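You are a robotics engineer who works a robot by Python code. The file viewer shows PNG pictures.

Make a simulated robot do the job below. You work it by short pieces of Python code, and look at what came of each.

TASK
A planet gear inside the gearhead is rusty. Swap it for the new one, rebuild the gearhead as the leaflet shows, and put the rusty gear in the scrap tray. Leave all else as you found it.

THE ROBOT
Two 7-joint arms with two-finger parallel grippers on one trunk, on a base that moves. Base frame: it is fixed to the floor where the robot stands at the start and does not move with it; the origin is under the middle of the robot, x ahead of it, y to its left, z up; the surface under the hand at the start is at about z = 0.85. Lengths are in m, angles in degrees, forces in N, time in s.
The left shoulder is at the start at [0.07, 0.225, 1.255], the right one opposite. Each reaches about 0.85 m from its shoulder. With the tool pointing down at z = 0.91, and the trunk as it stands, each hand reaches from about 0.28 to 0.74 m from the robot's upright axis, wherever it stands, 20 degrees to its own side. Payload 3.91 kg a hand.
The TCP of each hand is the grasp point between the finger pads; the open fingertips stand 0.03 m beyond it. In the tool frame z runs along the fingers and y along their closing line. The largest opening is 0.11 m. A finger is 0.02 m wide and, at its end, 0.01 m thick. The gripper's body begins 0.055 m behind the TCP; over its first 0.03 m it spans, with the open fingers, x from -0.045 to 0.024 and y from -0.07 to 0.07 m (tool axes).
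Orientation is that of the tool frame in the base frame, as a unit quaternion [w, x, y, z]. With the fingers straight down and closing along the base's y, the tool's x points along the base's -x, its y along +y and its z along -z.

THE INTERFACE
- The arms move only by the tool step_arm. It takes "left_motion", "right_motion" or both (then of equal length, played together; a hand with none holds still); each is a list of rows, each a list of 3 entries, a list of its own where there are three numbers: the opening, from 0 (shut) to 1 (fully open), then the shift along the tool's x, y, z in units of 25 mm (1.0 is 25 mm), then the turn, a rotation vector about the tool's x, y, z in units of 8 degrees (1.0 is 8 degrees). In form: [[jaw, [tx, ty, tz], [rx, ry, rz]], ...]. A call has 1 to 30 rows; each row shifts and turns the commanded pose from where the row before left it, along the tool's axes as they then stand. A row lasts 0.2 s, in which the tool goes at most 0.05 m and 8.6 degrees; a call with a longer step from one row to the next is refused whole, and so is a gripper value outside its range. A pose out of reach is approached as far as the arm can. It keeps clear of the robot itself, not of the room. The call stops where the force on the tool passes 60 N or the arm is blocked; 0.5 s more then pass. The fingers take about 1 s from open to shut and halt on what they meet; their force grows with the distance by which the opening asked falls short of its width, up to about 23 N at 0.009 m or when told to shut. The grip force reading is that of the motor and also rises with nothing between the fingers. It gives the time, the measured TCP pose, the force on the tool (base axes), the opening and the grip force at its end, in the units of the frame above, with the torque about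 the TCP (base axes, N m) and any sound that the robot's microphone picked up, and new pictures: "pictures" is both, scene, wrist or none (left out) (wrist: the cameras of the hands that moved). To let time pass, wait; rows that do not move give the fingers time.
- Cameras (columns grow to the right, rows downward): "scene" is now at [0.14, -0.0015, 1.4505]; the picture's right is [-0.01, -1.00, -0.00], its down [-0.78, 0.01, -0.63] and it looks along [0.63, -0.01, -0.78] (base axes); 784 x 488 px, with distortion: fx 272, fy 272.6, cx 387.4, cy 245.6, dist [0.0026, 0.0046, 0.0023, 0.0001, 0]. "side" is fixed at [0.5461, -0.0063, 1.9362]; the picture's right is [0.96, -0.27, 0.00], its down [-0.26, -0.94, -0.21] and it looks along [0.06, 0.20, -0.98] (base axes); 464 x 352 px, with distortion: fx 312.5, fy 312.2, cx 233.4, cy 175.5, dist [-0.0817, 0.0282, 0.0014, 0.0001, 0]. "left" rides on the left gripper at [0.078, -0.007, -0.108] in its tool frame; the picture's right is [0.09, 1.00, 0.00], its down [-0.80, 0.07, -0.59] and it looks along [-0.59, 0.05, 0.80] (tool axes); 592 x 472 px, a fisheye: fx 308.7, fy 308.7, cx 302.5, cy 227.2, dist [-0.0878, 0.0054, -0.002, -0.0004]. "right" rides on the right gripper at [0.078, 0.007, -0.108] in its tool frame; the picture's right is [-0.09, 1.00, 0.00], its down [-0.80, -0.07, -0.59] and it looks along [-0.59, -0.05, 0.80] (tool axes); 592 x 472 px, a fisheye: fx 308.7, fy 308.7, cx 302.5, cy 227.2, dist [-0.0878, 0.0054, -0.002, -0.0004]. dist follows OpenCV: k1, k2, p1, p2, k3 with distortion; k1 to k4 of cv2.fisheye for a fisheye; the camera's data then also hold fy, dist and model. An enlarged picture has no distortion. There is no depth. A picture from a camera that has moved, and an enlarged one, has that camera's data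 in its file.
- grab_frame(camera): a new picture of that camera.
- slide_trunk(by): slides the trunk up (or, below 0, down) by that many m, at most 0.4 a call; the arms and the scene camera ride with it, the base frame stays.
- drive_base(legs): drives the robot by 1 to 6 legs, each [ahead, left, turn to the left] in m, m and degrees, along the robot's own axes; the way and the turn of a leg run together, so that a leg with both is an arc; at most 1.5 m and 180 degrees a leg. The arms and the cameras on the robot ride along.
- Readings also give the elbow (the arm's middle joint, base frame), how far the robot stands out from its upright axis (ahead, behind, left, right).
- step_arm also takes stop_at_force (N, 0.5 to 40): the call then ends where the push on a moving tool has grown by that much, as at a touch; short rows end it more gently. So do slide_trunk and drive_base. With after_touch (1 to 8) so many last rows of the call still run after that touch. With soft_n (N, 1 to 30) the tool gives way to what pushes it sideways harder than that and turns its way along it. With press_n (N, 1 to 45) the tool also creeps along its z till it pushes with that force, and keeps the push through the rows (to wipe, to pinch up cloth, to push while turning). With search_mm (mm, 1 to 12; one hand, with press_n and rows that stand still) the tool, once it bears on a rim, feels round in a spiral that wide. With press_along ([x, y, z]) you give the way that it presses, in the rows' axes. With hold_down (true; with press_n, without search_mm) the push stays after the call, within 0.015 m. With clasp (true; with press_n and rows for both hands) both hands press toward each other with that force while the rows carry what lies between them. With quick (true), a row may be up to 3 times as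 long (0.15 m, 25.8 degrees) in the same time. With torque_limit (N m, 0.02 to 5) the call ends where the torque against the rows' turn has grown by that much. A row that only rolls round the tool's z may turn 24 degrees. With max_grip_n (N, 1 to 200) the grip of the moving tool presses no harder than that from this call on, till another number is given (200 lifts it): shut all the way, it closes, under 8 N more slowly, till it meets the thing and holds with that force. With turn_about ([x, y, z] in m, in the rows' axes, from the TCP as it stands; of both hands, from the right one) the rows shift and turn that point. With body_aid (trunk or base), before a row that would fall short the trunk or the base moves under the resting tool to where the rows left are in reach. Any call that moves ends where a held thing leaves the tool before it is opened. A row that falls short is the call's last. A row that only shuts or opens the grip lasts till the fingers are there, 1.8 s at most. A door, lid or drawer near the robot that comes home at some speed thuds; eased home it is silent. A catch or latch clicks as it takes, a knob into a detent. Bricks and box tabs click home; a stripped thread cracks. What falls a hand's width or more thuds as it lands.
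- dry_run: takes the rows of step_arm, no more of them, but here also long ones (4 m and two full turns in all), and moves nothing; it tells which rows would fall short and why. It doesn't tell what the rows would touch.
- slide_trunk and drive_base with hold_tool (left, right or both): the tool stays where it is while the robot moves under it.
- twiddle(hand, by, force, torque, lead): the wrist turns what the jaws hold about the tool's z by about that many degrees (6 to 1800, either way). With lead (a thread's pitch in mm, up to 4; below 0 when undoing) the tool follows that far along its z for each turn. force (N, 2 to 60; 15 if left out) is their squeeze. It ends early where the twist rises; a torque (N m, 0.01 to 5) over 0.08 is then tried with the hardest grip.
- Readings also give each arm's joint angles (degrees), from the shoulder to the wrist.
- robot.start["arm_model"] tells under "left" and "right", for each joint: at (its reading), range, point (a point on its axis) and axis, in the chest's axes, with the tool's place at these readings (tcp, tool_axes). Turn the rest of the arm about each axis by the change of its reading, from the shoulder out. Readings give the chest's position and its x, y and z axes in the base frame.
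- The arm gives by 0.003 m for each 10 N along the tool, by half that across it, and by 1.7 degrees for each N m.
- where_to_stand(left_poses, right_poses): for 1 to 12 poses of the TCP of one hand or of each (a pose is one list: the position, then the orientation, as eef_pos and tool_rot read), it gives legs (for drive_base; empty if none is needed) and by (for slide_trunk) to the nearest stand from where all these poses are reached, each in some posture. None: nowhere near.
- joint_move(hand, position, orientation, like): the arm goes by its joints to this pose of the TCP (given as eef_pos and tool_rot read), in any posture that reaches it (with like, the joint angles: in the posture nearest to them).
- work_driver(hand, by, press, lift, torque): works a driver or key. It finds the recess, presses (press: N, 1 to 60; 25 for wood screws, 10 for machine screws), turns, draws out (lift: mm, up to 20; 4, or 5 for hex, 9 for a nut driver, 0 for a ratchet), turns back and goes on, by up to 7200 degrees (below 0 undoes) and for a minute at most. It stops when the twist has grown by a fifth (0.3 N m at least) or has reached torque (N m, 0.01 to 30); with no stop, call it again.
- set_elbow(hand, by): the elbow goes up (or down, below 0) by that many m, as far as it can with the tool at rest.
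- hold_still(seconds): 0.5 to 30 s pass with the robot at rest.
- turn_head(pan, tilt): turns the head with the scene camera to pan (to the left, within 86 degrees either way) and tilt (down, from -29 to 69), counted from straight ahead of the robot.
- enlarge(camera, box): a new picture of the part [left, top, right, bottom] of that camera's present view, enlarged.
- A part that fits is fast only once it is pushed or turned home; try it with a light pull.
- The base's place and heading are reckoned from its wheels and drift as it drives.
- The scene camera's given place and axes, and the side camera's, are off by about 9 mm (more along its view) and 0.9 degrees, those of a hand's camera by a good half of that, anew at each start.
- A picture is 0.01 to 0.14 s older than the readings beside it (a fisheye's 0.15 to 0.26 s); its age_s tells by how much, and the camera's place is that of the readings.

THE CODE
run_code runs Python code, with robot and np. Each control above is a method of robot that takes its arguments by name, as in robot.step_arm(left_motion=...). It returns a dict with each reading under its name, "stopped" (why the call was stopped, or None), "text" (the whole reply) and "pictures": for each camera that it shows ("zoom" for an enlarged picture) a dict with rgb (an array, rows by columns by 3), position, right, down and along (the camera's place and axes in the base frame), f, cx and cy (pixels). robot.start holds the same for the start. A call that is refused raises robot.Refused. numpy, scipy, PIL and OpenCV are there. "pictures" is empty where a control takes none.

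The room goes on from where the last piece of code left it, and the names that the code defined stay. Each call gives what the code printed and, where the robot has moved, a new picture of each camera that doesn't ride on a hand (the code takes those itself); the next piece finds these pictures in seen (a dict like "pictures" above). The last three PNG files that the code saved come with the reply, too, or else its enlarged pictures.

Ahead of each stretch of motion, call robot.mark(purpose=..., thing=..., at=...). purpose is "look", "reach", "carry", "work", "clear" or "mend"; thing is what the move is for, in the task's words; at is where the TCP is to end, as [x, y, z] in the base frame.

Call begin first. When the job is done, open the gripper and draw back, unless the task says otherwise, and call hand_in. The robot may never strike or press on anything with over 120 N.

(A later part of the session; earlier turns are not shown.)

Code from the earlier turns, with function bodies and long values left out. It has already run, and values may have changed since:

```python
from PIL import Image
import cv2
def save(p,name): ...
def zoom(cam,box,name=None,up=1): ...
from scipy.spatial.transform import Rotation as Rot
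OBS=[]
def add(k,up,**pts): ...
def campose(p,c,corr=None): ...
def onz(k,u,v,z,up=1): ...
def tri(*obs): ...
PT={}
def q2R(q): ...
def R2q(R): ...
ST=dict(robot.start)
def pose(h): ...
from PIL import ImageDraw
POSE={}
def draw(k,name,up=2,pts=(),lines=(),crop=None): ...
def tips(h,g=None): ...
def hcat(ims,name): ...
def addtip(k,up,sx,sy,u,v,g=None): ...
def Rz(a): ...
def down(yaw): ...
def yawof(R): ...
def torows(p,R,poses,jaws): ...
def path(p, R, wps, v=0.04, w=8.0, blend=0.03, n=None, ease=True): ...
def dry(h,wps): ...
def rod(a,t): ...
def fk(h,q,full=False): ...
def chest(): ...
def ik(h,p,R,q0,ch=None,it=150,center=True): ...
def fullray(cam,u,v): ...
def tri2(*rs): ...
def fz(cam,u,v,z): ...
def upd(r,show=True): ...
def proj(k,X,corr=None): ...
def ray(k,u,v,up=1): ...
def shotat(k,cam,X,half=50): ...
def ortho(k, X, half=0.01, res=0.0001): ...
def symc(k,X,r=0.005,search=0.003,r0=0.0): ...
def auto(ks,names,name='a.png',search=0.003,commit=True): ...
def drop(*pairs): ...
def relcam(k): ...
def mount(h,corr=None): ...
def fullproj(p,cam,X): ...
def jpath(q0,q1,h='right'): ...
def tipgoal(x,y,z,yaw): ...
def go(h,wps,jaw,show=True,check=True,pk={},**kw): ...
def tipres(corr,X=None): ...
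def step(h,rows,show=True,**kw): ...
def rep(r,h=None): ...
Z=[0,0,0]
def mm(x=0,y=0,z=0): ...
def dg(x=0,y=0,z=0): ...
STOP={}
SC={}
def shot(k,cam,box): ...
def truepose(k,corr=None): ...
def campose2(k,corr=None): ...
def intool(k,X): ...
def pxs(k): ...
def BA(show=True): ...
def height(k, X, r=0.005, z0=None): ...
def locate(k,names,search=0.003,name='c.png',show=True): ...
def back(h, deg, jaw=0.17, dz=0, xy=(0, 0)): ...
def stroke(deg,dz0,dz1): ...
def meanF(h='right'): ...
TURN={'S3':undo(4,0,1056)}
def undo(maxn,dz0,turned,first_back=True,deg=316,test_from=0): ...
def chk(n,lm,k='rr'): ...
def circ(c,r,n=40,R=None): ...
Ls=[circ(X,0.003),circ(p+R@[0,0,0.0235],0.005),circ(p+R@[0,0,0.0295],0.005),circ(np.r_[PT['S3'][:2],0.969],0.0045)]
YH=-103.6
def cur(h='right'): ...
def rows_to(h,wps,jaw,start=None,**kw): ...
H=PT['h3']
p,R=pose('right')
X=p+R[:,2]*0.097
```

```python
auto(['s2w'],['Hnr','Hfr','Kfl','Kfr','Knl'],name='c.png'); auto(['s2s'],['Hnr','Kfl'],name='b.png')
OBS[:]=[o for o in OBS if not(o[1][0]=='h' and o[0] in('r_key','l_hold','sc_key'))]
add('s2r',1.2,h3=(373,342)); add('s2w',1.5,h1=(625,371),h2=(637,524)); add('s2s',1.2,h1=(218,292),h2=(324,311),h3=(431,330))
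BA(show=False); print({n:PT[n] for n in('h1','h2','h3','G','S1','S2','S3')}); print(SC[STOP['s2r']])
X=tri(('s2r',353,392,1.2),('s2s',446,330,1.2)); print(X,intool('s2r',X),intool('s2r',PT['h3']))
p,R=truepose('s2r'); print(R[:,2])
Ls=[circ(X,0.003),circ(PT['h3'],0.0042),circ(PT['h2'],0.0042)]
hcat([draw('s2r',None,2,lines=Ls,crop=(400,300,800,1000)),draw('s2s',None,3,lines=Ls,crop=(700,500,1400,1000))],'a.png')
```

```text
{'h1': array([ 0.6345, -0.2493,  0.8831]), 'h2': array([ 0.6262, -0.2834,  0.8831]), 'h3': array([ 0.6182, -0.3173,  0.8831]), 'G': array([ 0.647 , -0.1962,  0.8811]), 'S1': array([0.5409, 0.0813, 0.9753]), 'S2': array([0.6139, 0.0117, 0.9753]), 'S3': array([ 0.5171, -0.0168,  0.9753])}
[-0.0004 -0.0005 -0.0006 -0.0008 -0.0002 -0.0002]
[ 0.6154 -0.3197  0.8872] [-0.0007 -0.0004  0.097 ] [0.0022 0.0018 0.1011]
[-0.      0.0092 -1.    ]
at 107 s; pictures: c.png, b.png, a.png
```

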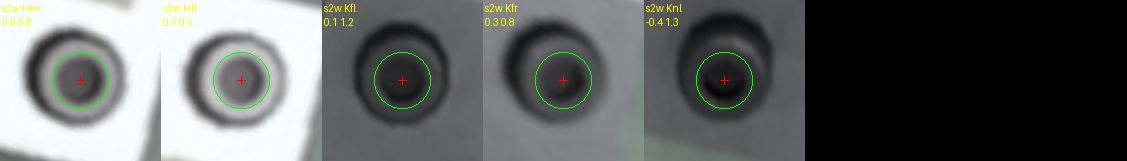

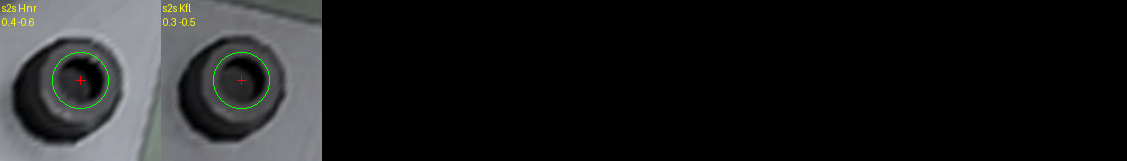

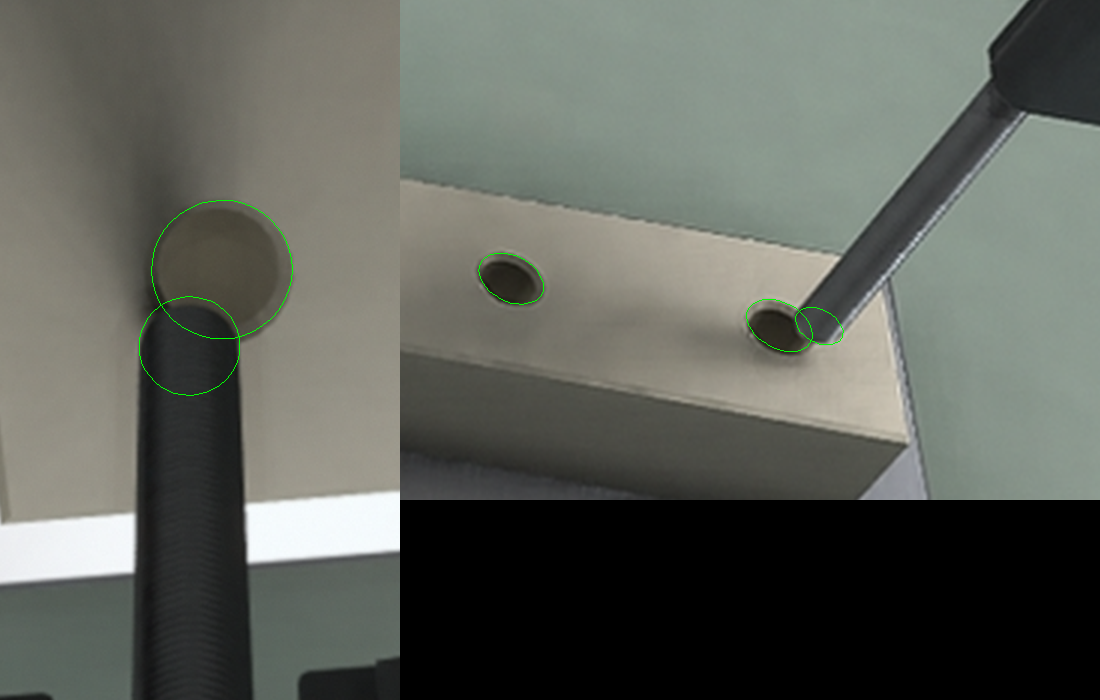

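```python
r=step('right',[[0,mm(2.0,1.6,0.5),Z],[0,mm(0.8,0.6,1.0),Z]]+[[0,mm(z=1.5),Z]]*4+[[0,mm(z=4),Z]]*4+[[0,mm(z=2),Z]]*5,stop_at_force=3)
p,R=pose('right'); X=p+R[:,2]*0.06
shotat('s3r','right',X,55); shotat('s3s','scene',X,65)
hcat([draw('s3r',None,1.2),draw('s3s',None,1.2)],'a.png')
```

```text
t=110.7 right tip [ 0.6183 -0.3181  0.9268] yaw -103.8 z [-0.0021  0.006  -1.    ] gap 0.0087 gf 23.3 F [0.4, -0.8, 1.0] T [0.0, 0.01, -0.01] q [ 113   56 -131   85  -69   14 -139]
  > stopped in row 15 (right hand): the force on the tool changed by as much as was asked; the commanded pose now lies on the row's line, as far along as the tool got
at 111 s; pictures: scene, side, a.png
```

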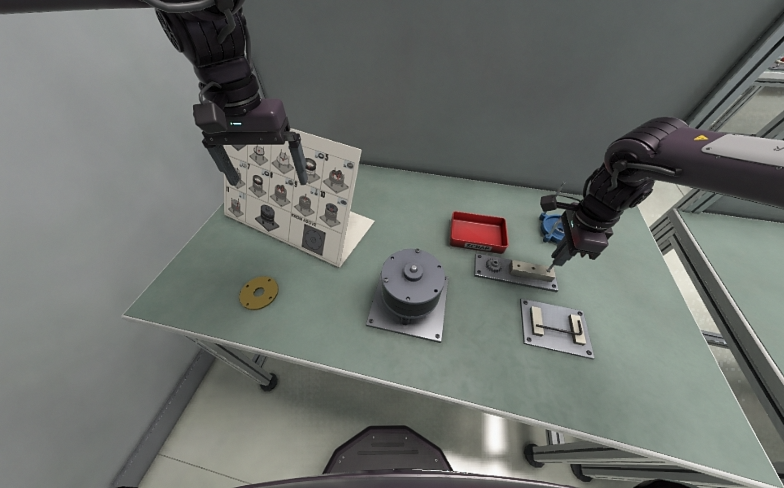

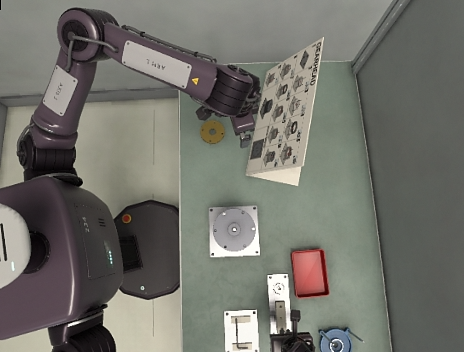

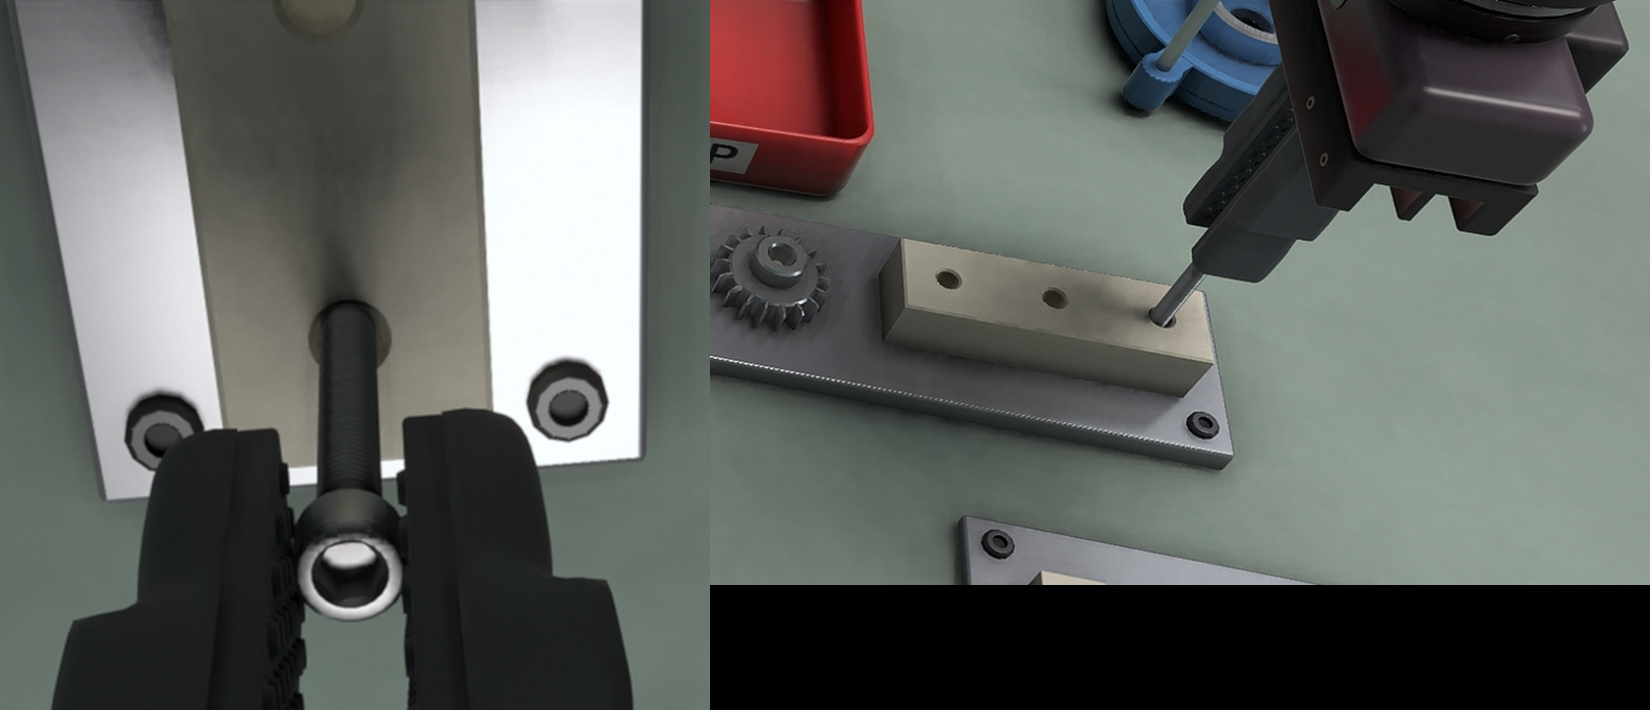

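```python
robot.mark(purpose='clear',thing='cover screw in the holder',at=[0.618,-0.318,0.99])
r=step('right',[[0.2,Z,Z]],show=False)
S=PT['S2']
robot.mark(purpose='reach',thing='second cover screw',at=[S[0],S[1],1.0015])
p,R=cur()
r=go('right',[(p+[0,0,0.035],None),tipgoal(0.62,-0.27,1.02,-120),tipgoal(S[0],S[1]-0.03,1.03,160),tipgoal(S[0],S[1],0.986,150)],0.2,pk=dict(v=0.04))
def hover_meas(n,k):
    S=PT[n]; shotat(k,'right',S,45); shotat(k+'w','right',[0.5*(S[0]+.557),0.5*(S[1]+.026),0.93],135)
    locate(k+'w',['Bnl','Bnr','Bfl','Bfr']+ALIVE,name='c.png',search=0.004)
    X=symc(k,S); print('head',X,X-S,intool(k,X)); draw(k,'a.png',1.2,lines=[circ(X,0.005)])
    return X
ALIVE=['S1','S2']
X=hover_meas('S2','h2')
```

```text
t=116.0 right tip [0.6152 0.0113 0.9857] yaw 149.9 z [ 0.0048 -0.0054 -1.    ] gap 0.0221 gf 0.1 F [0.1, 0.4, 0.0] T [0.02, -0.06, 0.01] q [ 112   18 -116   91  -71   20   12]
locate h2w corr [-1.2  2.5  0.8] [ 0.11  0.03 -0.01] Bnl:13.9 Bnr:17.9 Bfl:0.8 Bfr:0.2 S1:13.9 S2:0.6 tip [0.6141 0.0139 0.9865] z [ 0.0043 -0.0036 -1.    ]
head [0.614  0.0116 0.9753] [ 0.0001 -0.      0.    ] [0.001  0.0021 0.0412]
at 116 s; pictures: scene, side, c.png, a.png
```

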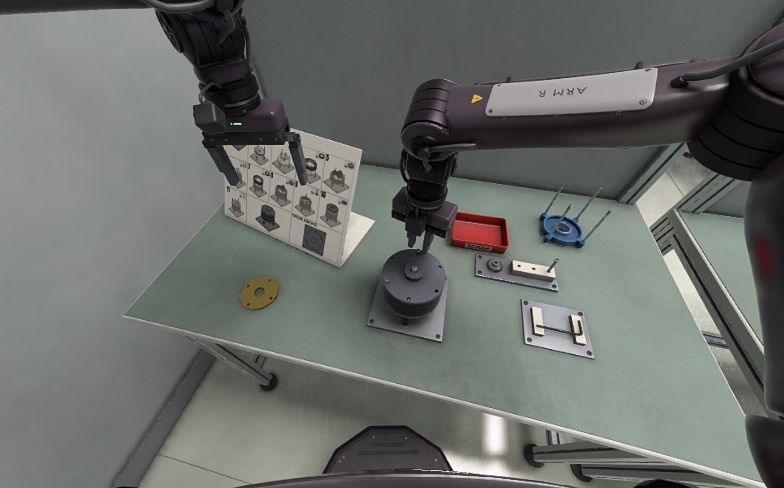

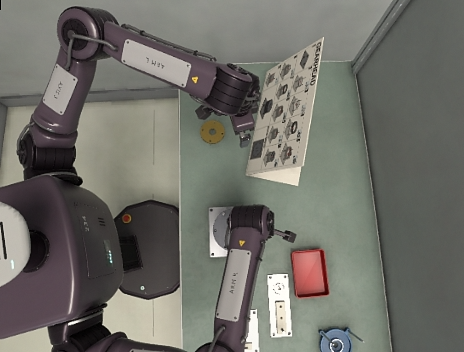

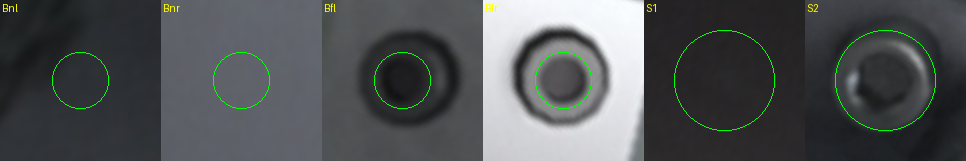

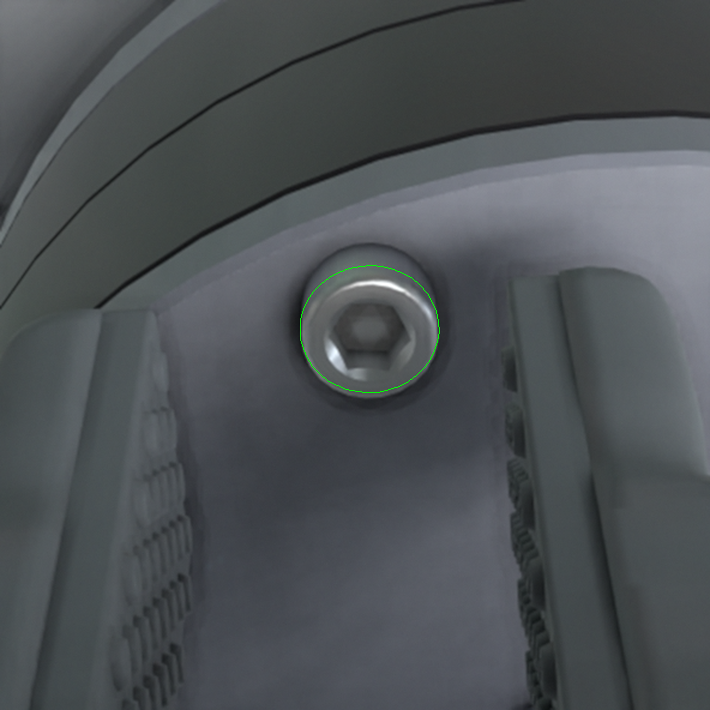

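```python
def descend(d,jaw,**kw):
    d=np.array(d)*1000
    fr=[(.5,.2),(.5,.3),(0,.25),(0,.15),(0,.1)]
    return step('right',[[jaw,mm(d[0]*a,d[1]*a,d[2]*b),Z] for a,b in fr],**kw)
r=descend(intool('h2',X)-[0,0,0.026],0.17,stop_at_force=4)
shotat('g2','right',S,40); Y=symc('g2',S); print(intool('g2',Y))
robot.mark(purpose='work',thing='second cover screw',at=[S[0],S[1],1.0015])
r=step('right',[[0,Z,Z]]); shotat('g2b','right',S,40)
r=step('right',[[0,Z,dg(z=-2)]]*2+[[0,Z,dg(z=-4)]]*4); shotat('g2c','right',S,40)
hcat([draw(k,None,0.9) for k in('g2','g2b','g2c')],'a.png')
```

```text
t=117.4 right tip [0.616  0.011  0.9702] yaw 149.9 z [ 0.0023 -0.0068 -1.    ] gap 0.019 gf 0.1 F [-0.2, -0.6, 1.0] T [0.02, 0.03, 0.03] q [ 110   18 -116   90  -70   19   12]
[-0.0008 -0.0008  0.0249]
t=118.2 right tip [0.6158 0.0111 0.9704] yaw 149.9 z [ 0.0023 -0.0068 -1.    ] gap 0.0089 gf 22.9 F [1.5, 0.0, 1.6] T [-0.01, -0.02, 0.03] q [ 110   18 -116   90  -70   19   12]
  > left_mean force: [0.12, -0.26, 0.09]
  > right_mean force: [0.13, -0.73, 1.64]
t=119.7 right tip [0.6161 0.0117 0.9703] yaw 169.6 z [ 0.002  -0.0002 -1.    ] gap 0.0084 gf 22.9 F [1.6, 1.1, 2.4] T [0.08, -0.01, -0.06] q [ 112   17 -120   91  -66   21   -7]
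at 120 s; pictures: scene, side, a.png
```

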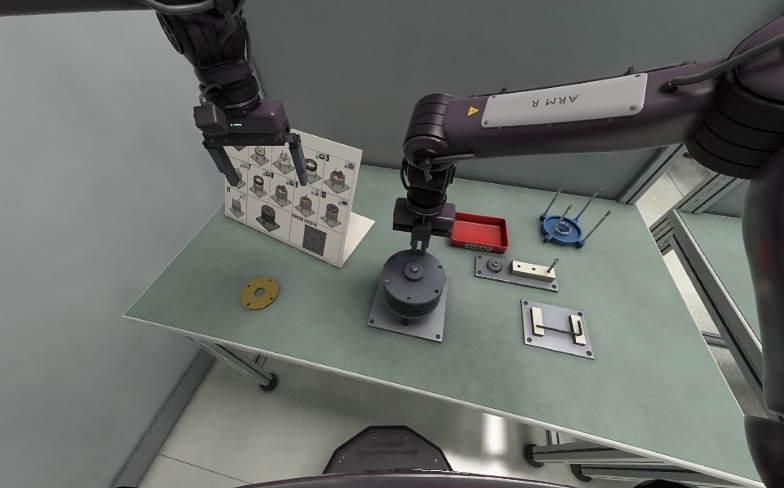

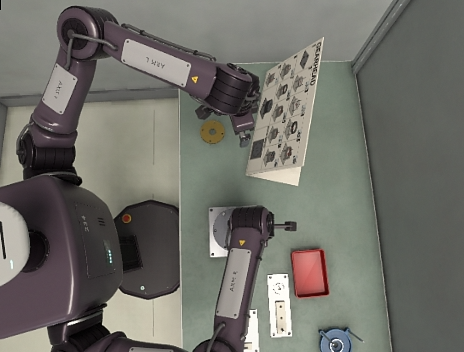

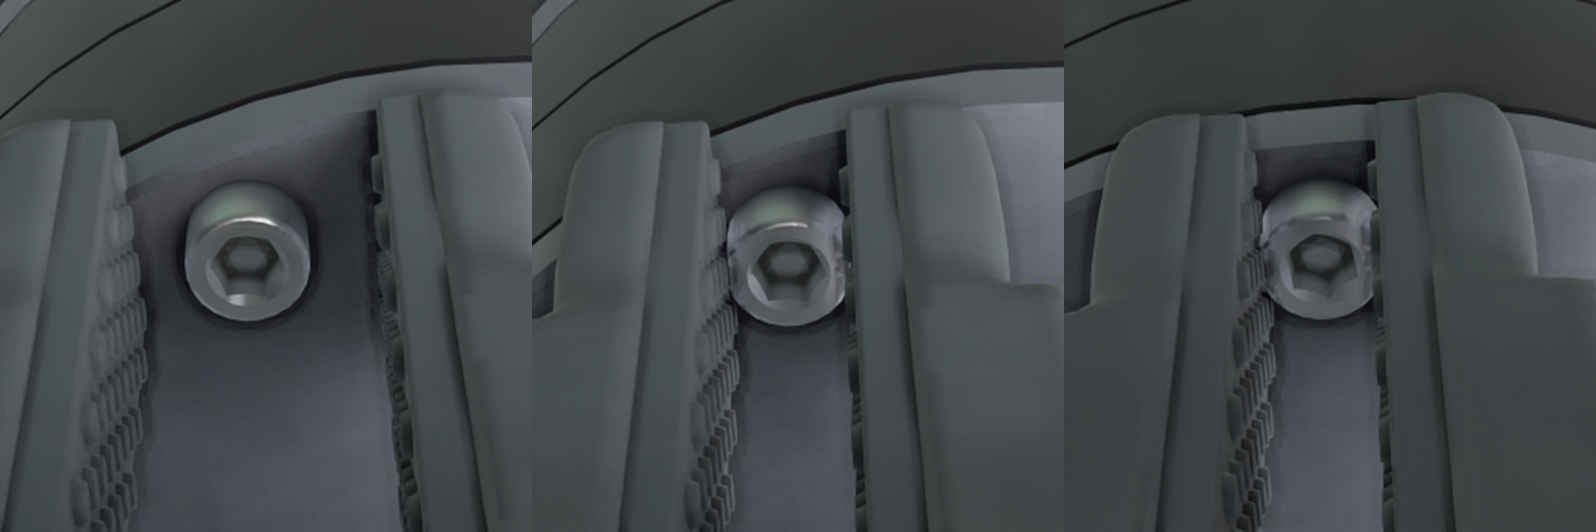

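```python
r=step('right',[[0,mm(z=-0.5),dg(z=-2)]]+[[0,Z,dg(z=-4)]]*7,torque_limit=0.12); shotat('g2d','right',S,40)
hcat([draw(k,None,0.9) for k in('g2b','g2c','g2d')],'a.png')
```

```text
t=121.7 right tip [0.6151 0.0116 0.9709] yaw -159.9 z [ 0.0098  0.0017 -1.    ] gap 0.0084 gf 23.1 F [1.3, 4.1, -0.2] T [0.17, -0.01, -0.05] q [ 115   16 -124   92  -62   22  -35]
at 122 s; pictures: scene, side, a.png
```

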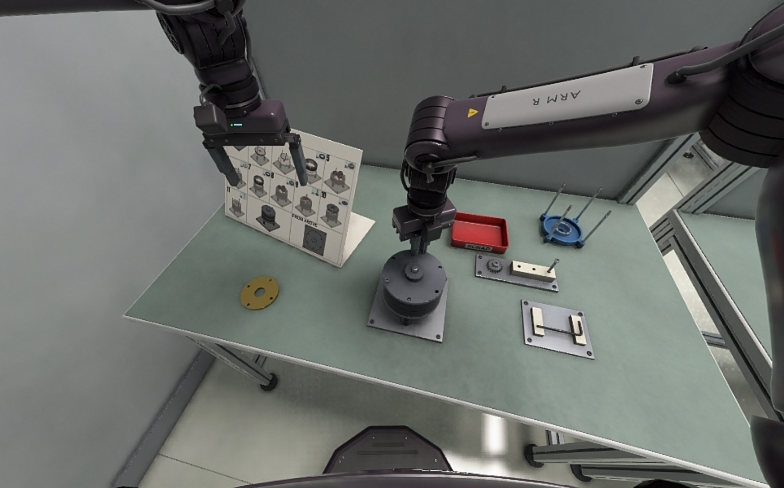

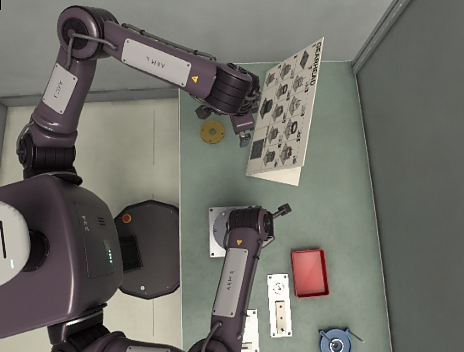

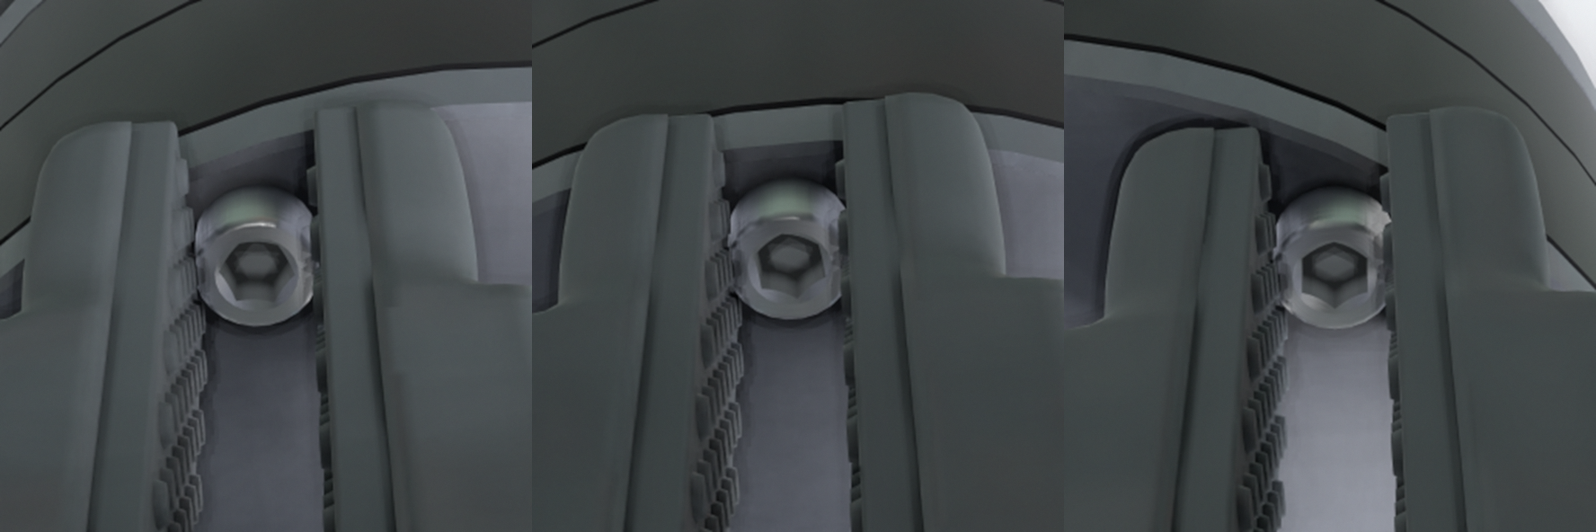

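```python
def hexang(k,X,show=False):
    res=0.00005; im=ortho(k,X,0.007,res); g=cv2.GaussianBlur(np.log(im.astype(float).mean(2)+20),(0,0),1.5); n=g.shape[0]//2
    gx=cv2.Sobel(g,cv2.CV_64F,1,0); gy=cv2.Sobel(g,cv2.CV_64F,0,1); best=(-1,)
    ts=np.linspace(-1.1,1.1,11)
    for a in np.arange(0,60,1.5):
        an=np.radians(a+60*np.arange(6)); nx,ny=np.cos(an),np.sin(an)
        for ap in(2.55,2.7):
            bx=(ap*nx[:,None]-ny[:,None]*ts)*0.001/res; by=(ap*ny[:,None]+nx[:,None]*ts)*0.001/res
            for dx in range(-30,31,3):
                for dy in range(-30,31,3):
                    U=np.round(n+dx+bx).astype(int); V=np.round(n+dy+by).astype(int)
                    s=np.sqrt(np.abs((gx[V,U]*nx[:,None]+gy[V,U]*ny[:,None]).mean(1))).sum()
                    if s>best[0]: best=(s,a,dx,dy,ap)
    s,a,dx,dy,ap=best; t=Image.fromarray(im); d=ImageDraw.Draw(t); an=np.radians(a+30+60*np.arange(7)); rr=ap/0.866*0.001/res
    d.line([(n+dx+rr*np.cos(x),n+dy+rr*np.sin(x)) for x in an],fill='red'); d.text((2,2),'%s %.0f'%(k,(-a)%60),fill='yellow')
    return (-a)%60,t
ts=[]
for k in('r4','r5','r6','h2','g2','g2b','g2c','g2d'):
    a,t=hexang(k,PT['S3' if k[0]=='r' else 'S2']+[0,0,0.0007]); ts.append(t); print(k,a,yawof(POSE[k][1]))
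hcat(ts[:3],'a.png'); hcat(ts[3:],'b.png')
```

```text
r4 51.0 134.97181521768434
r5 51.0 134.97169375157964
r6 10.5 154.92984946894367
h2 52.5 149.8719826443593
g2 54.0 149.87227001444003
g2b 52.5 149.87227001444003
g2c 57.0 169.55926634281138
g2d 15.0 -159.85084154865558
at 122 s; pictures: a.png, b.png
```

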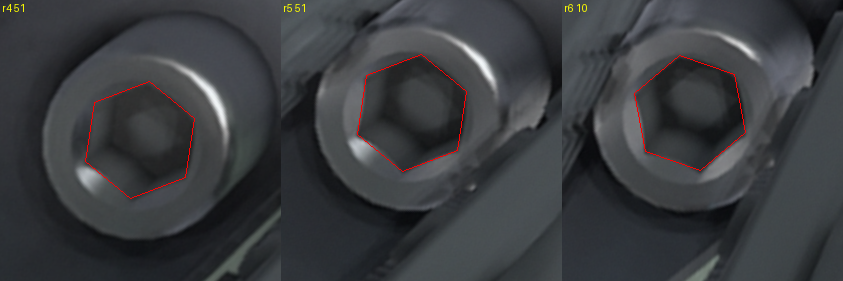

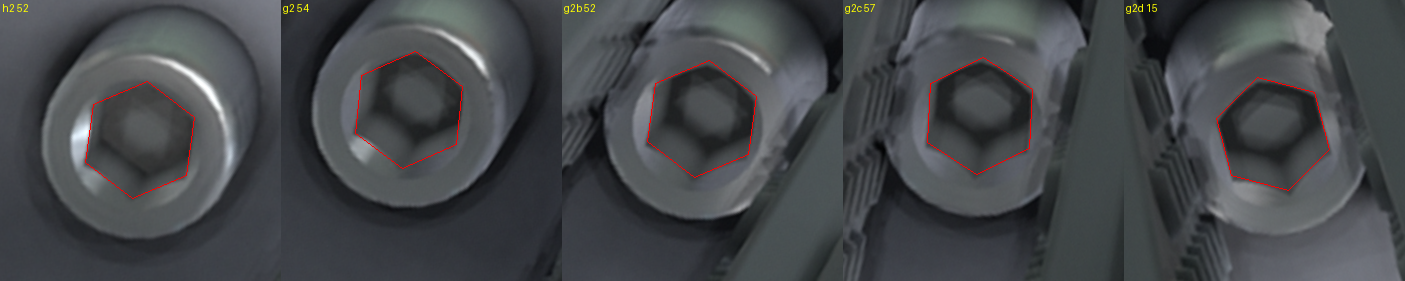

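```python
def b2t(v,h='right'): return pose(h)[1].T@np.array(v)
d=b2t([0.15,0.45,0])
r=step('right',[[0,mm(d[0],d[1],-0.3),dg(z=-6)]]+[[0,Z,dg(z=-a)] for a in(14,22,24,24,20,10)])
shotat('g2e','right',S,40); a,t=hexang('g2e',S+[0,0,0.001]); print(a); t.save('b.png')
```

```text
t=123.4 right tip [0.6141 0.0126 0.9707] yaw -40.1 z [ 0.0026  0.0012 -1.    ] gap 0.0084 gf 22.9 F [-3.2, 3.5, 2.2] T [0.05, 0.08, -0.02] q [ 122   11 -133   94  -52   28 -149]
13.5
at 123 s; pictures: scene, side, b.png
```

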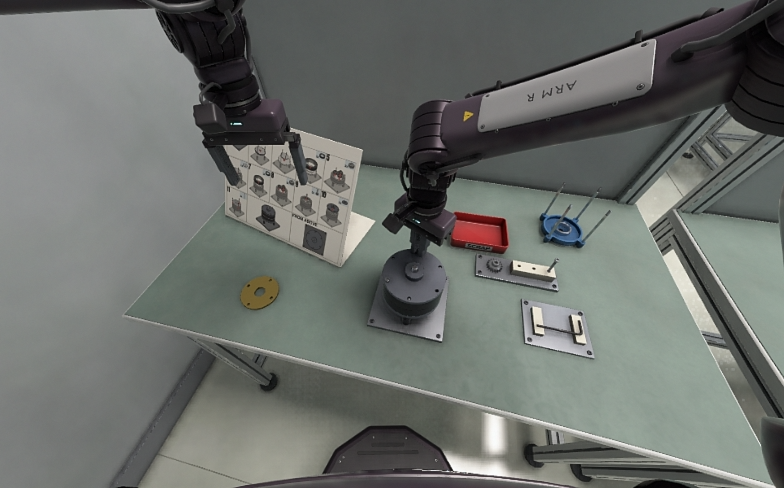

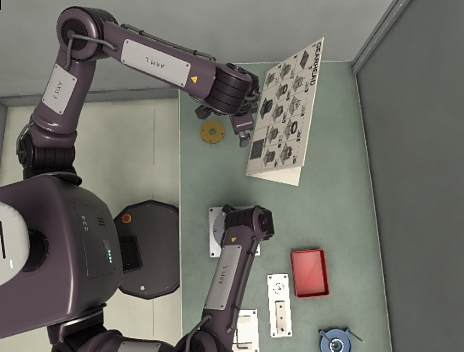

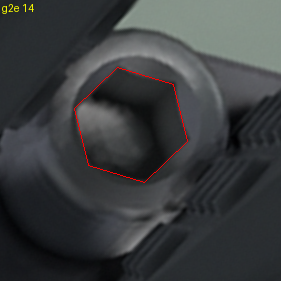

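```python
def undo(maxn,dz0,turned,deg=310,test_from=1500,follow=0.25):
    dz=dz0
    for i in range(maxn):
        F=np.array(ST['right_ft_force']); F[2]=0; d=b2t(np.clip(F*0.06,-.4,.4))
        bdeg=deg if i else 155-ST['right_joint angles'][6]-4
        r=step('right',back('right',bdeg,dz=dz,xy=d[:2]),show=False)
        if r['stopped']: rep(r); return turned,False
        turned+=deg; test=turned>=test_from; pull=1.8*test
        r=step('right',[[0,Z,Z]]+stroke(-deg,-0.3,-(deg/360-0.3))+([[0,mm(z=-pull),Z]]+[[0,Z,Z]]*3 if test else []),show=False)
        dz=pull+deg/360-follow; p,R=pose('right')
        print(turned,'tip',p+R[:,2]*.03,'F',meanF() if test else ST['right_ft_force'],'gap',ST['right_finger_gap'],'T',ST['right_wrist_torque'],np.round(ST['right_joint angles']))
        if r['stopped']: rep(r); return turned,False
        if test and meanF()[2]>-1.8: print('free?'); return turned,True
    return turned,False
TURN['S2'],free=undo(3,-0.4,142)
chk('S2',['S1','Bnl','Bnr','Bfl','Bfr'])
```

```text
452 tip [0.6134 0.0115 0.972 ] F [-2.2, 2.1, 1.3] gap 0.0082 T [-0.01, 0.03, -0.01] [ 124.   10. -135.   95.  -49.   30. -157.]
762 tip [0.615  0.011  0.9718] F [-5.8, 1.3, -0.3] gap 0.0086 T [0.07, 0.09, 0.01] [ 123.   10. -135.   94.  -50.   30. -158.]
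1072 tip [0.6153 0.0107 0.9737] F [-0.1, 1.1, 2.7] gap 0.0083 T [0.05, -0.05, -0.02] [ 123.   10. -135.   95.  -49.   29. -158.]
locate rrw corr [0.9 0.  0.2] [-0.01 -0.06  0.03] S1:26.0 Bnr:12.8 Bfl:8.1 Bfr:0.9 tip [0.6163 0.0107 0.9739] z [ 0.0088 -0.0022 -1.    ]
head [0.6142 0.0121 0.9816] [0.0003 0.0005 0.0062] [0.0025 0.0001 0.0223]
at 150 s; pictures: scene, side, a.png
```

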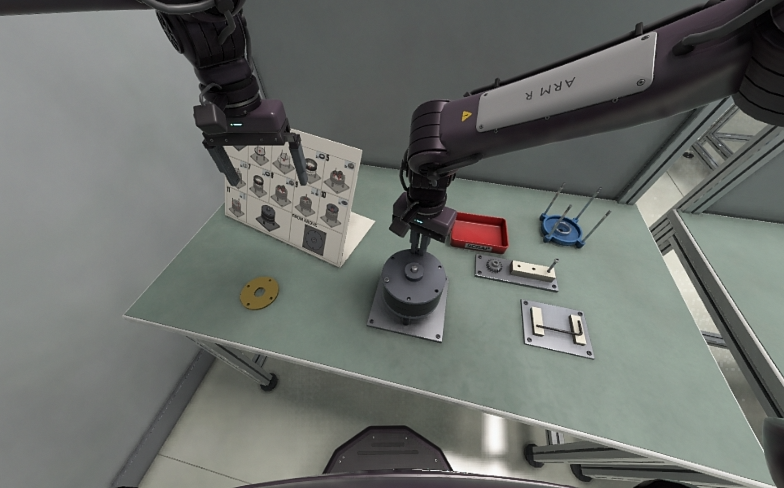

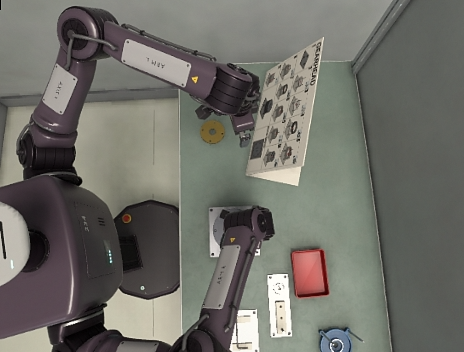

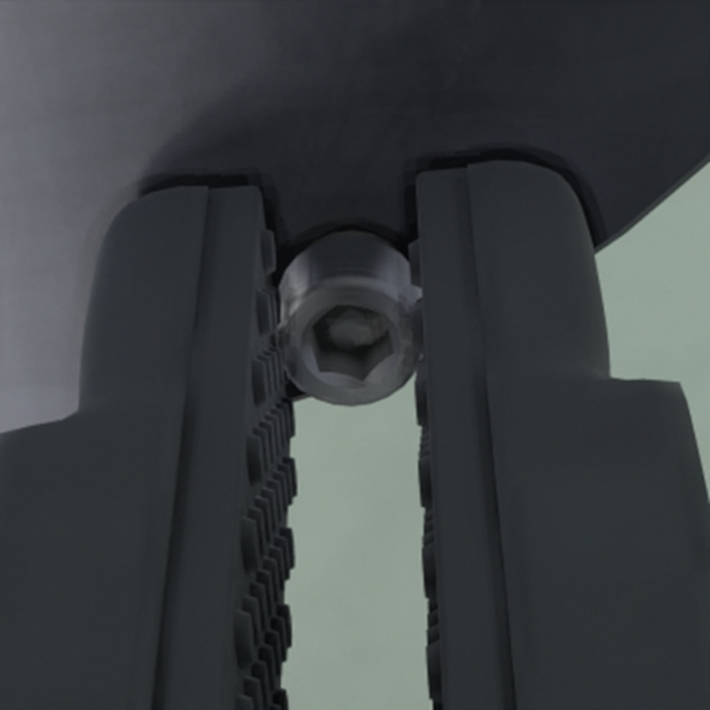

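```python
TURN['S2'],free=undo(4,0.9,TURN['S2'],test_from=1600,follow=0.1)
shotat('rr','right',pose('right')[0]+[0,0,-0.022],45); draw('rr','a.png',1.2)
```

```text
1382 tip [0.6156 0.0118 0.974 ] F [-1.9, 1.1, 2.7] gap 0.0086 T [0.03, 0.02, 0.02] [ 122.   11. -132.   94.  -53.   28. -161.]
1692 tip [0.614  0.0116 0.9739] F [-1.06  1.83 -4.89] gap 0.0089 T [0.06, -0.01, -0.02] [ 122.   11. -133.   94.  -52.   28. -160.]
2002 tip [0.6147 0.0104 0.9744] F [ 0.23  0.04 -0.07] gap 0.0089 T [0.02, -0.04, 0.01] [ 123.   11. -133.   95.  -51.   29. -160.]
free?
at 177 s; pictures: scene, side, a.png
```

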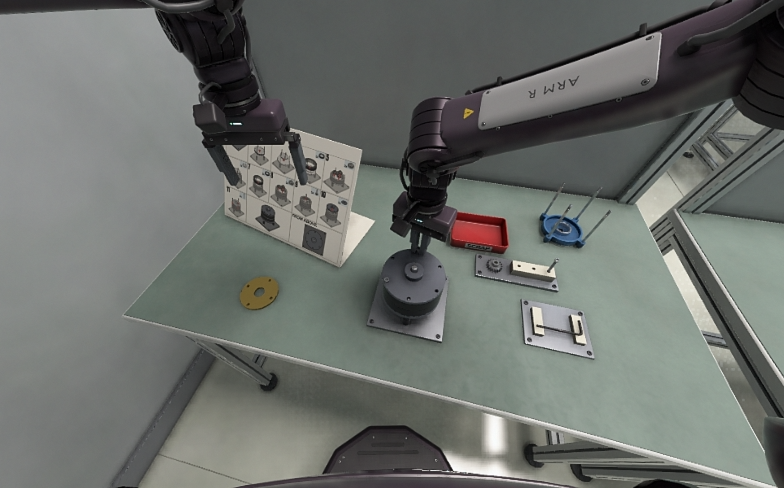

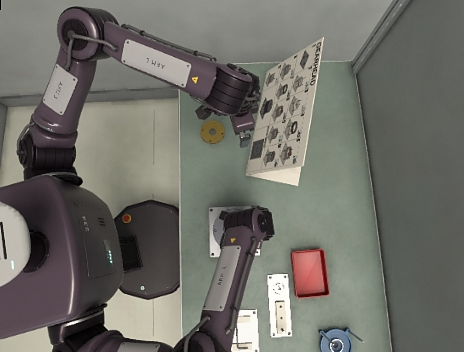

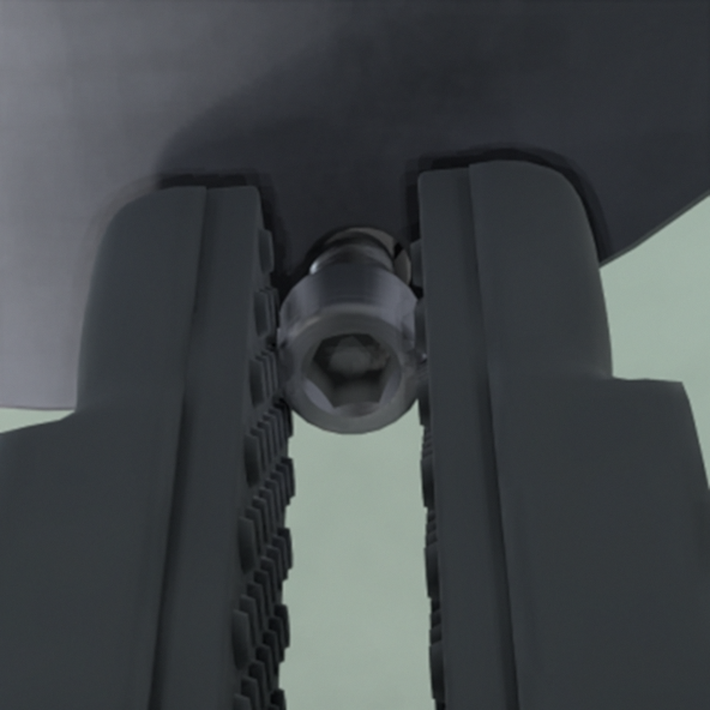

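```python
def extract(hn):
    H=PT[hn]; robot.mark(purpose='carry',thing='cover screw to the screw holder',at=[H[0],H[1],0.957])
    r=step('right',[[0,mm(z=-a),Z] for a in(1.5,3,4)],stop_at_force=5,show=False)
    if r['stopped']: rep(r); return False
    p,R=cur(); top=p+R[:,2]*(-(1.095-p[2]))
    r=go('right',[(top,None),tipgoal(0.5*(p[0]+H[0]),-0.14,1.06,-80),tipgoal(H[0],H[1],0.99,YH),tipgoal(H[0],H[1],0.958,YH)],0,pk=dict(v=0.032,blend=0.02))
    return True
def hole_view(hn,k):
    p,R=pose('right'); X=p+R[:,2]*0.097
    shotat(k+'r','right',X,45); shotat(k+'w','right',[0.6,-0.26,0.87],120); shotat(k+'s','scene',X+[0,0,.02],65)
    locate(k+'w',['Hnl','Hfl','Hnr','Hfr','Kfl','Kfr','Knl'],name=None); locate(k+'s',['Hnl','Hfl','Hnr','Kfl','Kfr'],name=None)
    p,R=truepose(k+'r'); X=p+R@[0,0,0.097]; Ls=[circ(X,0.003),circ(PT[hn],0.0042)]
    print('hole in tool',intool(k+'r',PT[hn]))
    hcat([draw(k+'r',None,1.2,lines=Ls),draw(k+'s',None,1.2,lines=Ls)],'a.png')
if extract('h2'): hole_view('h2','s4')
```

```text
t=182.4 right tip [ 0.6225 -0.2841  0.9596] yaw -103.6 z [-0.0047 -0.0037 -1.    ] gap 0.0089 gf 23.4 F [-0.6, 0.6, -0.2] T [0.03, 0.02, 0.04] q [ 119   51 -134   89  -70   18 -132]
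locate s4w corr [0.3 0.7 0.8] [ 0.06  0.02 -0.06] Hnl:0.2 Hfl:0.1 Hnr:9.2 Hfr:0.4 Kfl:0.1 Knl:0.3 tip [ 0.6227 -0.2834  0.9604] z [-0.0051 -0.0027 -1.    ]
locate s4s corr [-0.   0.  -0.1] [0.02 0.02 0.01] Hnl:0.3 Hfl:0.1 Hnr:0.2
hole in tool [0.0011 0.0037 0.1073]
at 182 s; pictures: scene, side, a.png
```

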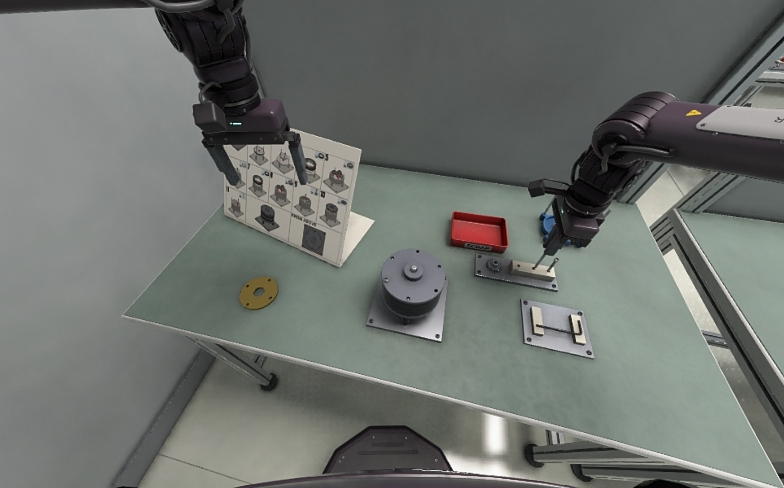

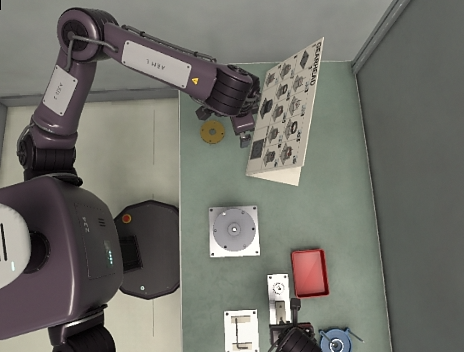

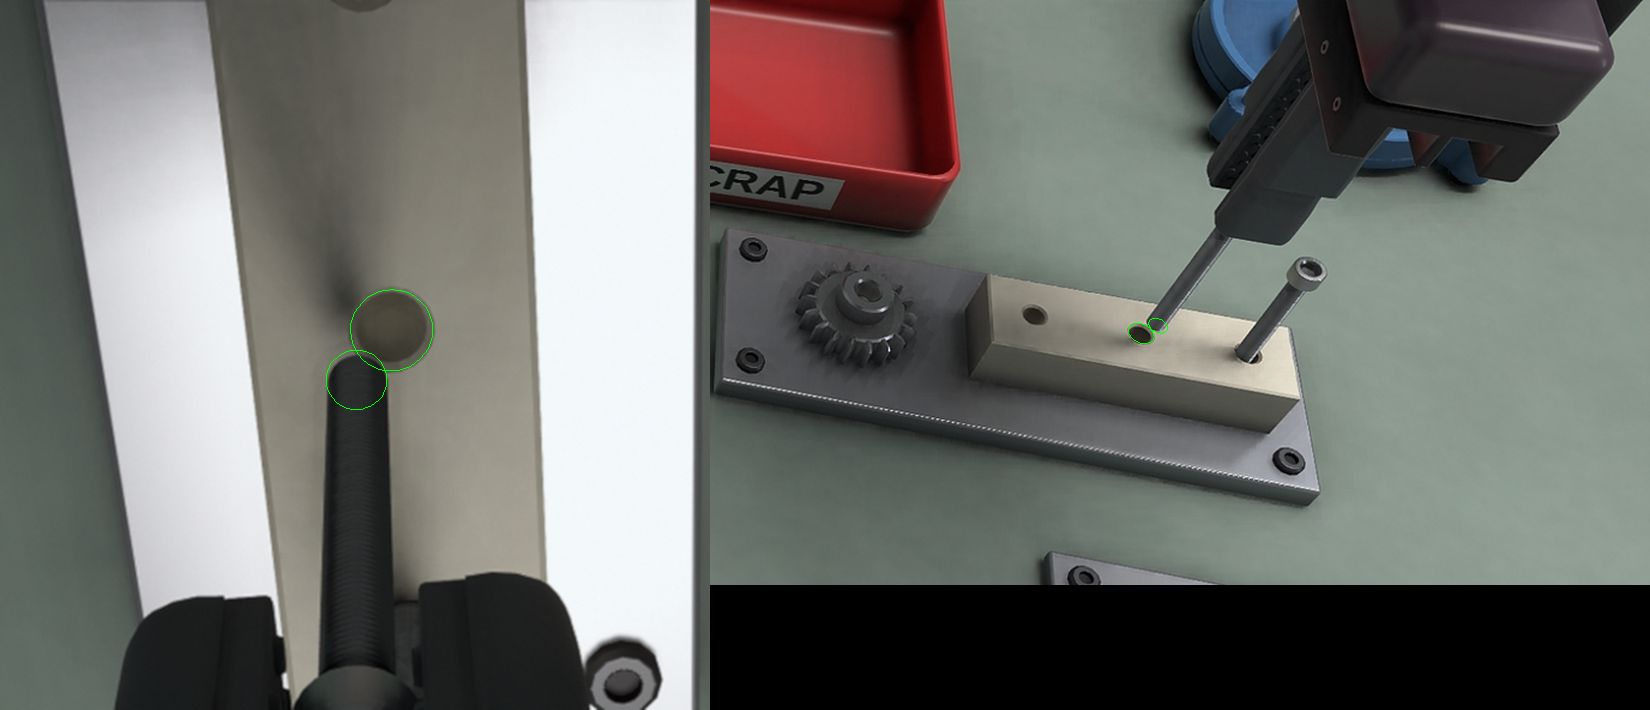

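```python
def lower_screw(dx,dy,dz):
    # dz: distance from the screw's tip to the mouth
    a=dz-3
    rows=[[0,mm(dx*.6,dy*.6,a*.3),Z],[0,mm(dx*.4,dy*.4,a*.4),Z],[0,mm(z=a*.3),Z]]+[[0,mm(z=1.6),Z]]*4+[[0,mm(z=4.2),Z]]*4+[[0,mm(z=1.5),Z]]*6
    return step('right',rows,stop_at_force=3)
r=lower_screw(1.3,3.7,10.3)
p,R=pose('right'); X=p+R[:,2]*0.06
shotat('s3r','right',X,55); shotat('s3s','scene',X,65)
hcat([draw('s3r',None,1),draw('s3s',None,1)],'a.png')
```

```text
t=184.2 right tip [ 0.6286 -0.2821  0.9516] yaw -103.6 z [-0.0047 -0.0037 -1.    ] gap 0.0089 gf 23.1 F [0.4, -0.1, 1.6] T [0.01, -0.03, 0.02] q [ 118   50 -135   88  -68   18 -132]
  > stopped in row 6 (right hand): the force on the tool changed by as much as was asked; the commanded pose now lies on the row's line, as far along as the tool got
at 184 s; pictures: scene, side, a.png
```

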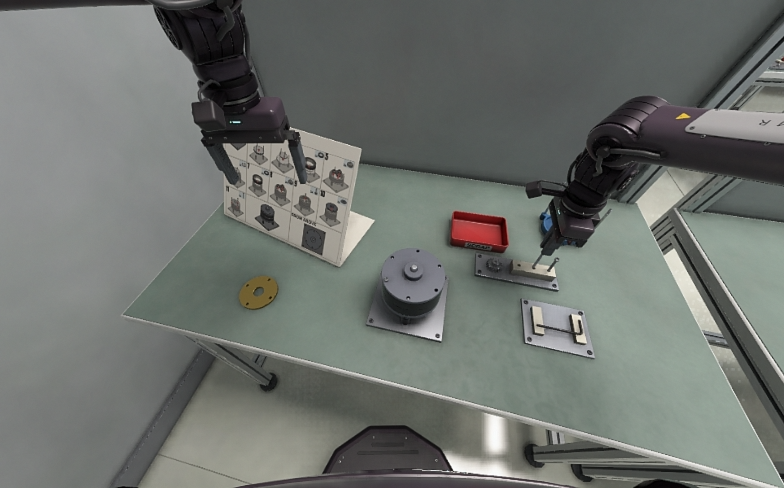

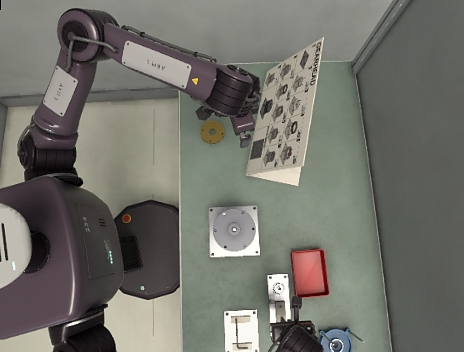

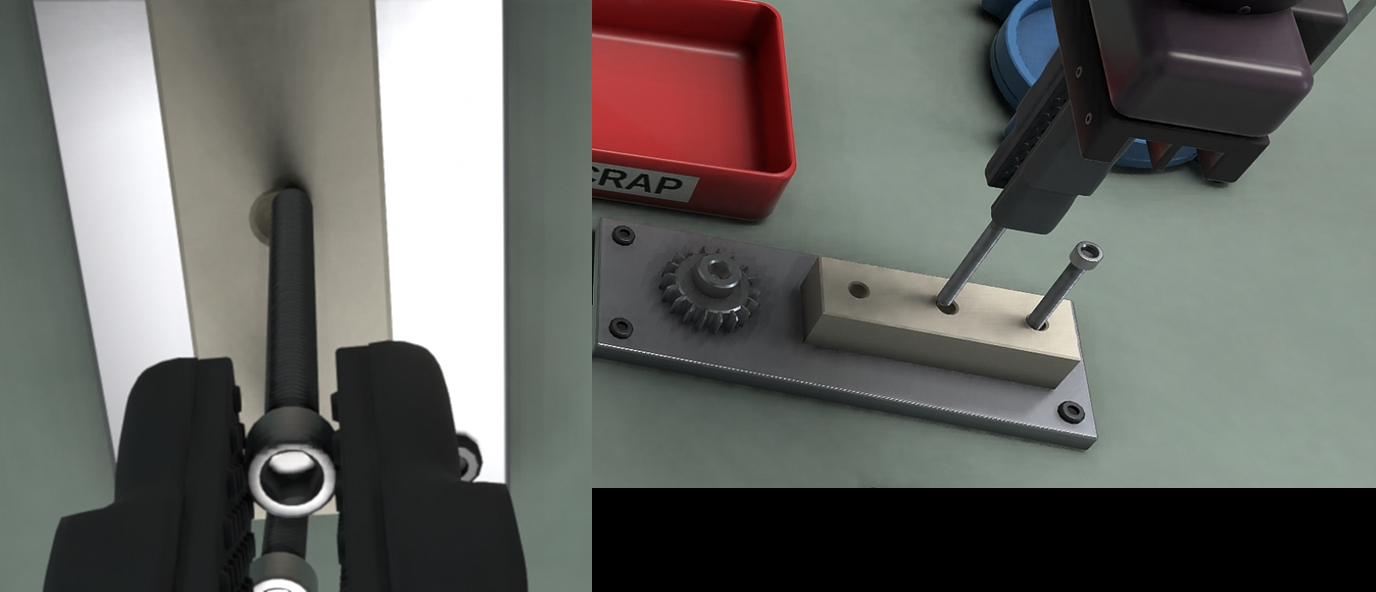

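```python
shotat('s4w','right',[0.6,-0.26,0.87],120); locate('s4w',['Hnl','Hfl','Hfr','Kfl','Kfr','Knl'],name=None)
d=intool('s4w',PT['h2']); print(d)
robot.mark(purpose='carry',thing='cover screw to the screw holder',at=[0.626,-0.2834,0.957])
r=step('right',[[0,mm(0,0,-1),Z],[0,mm(d[0]*1000+.2,d[1]*1000,0),Z],[0,Z,Z]])
hole_view('h2','s4')
```

```text
locate s4w corr [ 0.1  0.6 -0.3] [ 0.03 -0.02 -0.06] Hnl:0.1 Hfl:0.1 Hfr:7.6 Kfl:0.3 Knl:0.2 tip [ 0.6287 -0.2815  0.9513] z [-0.0045 -0.0032 -1.    ]
[-0.0022 -0.0017  0.0982]
t=184.9 right tip [ 0.6283 -0.2853  0.9527] yaw -103.6 z [-0.0047 -0.0037 -1.    ] gap 0.0089 gf 22.9 F [0.3, 0.6, -1.2] T [0.01, -0.01, 0.02] q [ 116   52 -132   87  -70   17 -134]
locate s4w corr [-0.3  2.2 -0.4] [ 0.12 -0.01 -0.07] Hnl:0.1 Hfl:0.1 Hnr:10.3 Hfr:7.4 Kfl:0.5 Knl:0.3 tip [ 0.628  -0.283   0.9523] z [-0.0046 -0.0016 -1.    ]
locate s4s corr [-0.   0.  -0.1] [0.02 0.02 0.02] Hnl:0.2 Hfl:0.1 Hnr:0.2
hole in tool [-0.0006 -0.0014  0.0992]
at 185 s; pictures: scene, side, a.png
```

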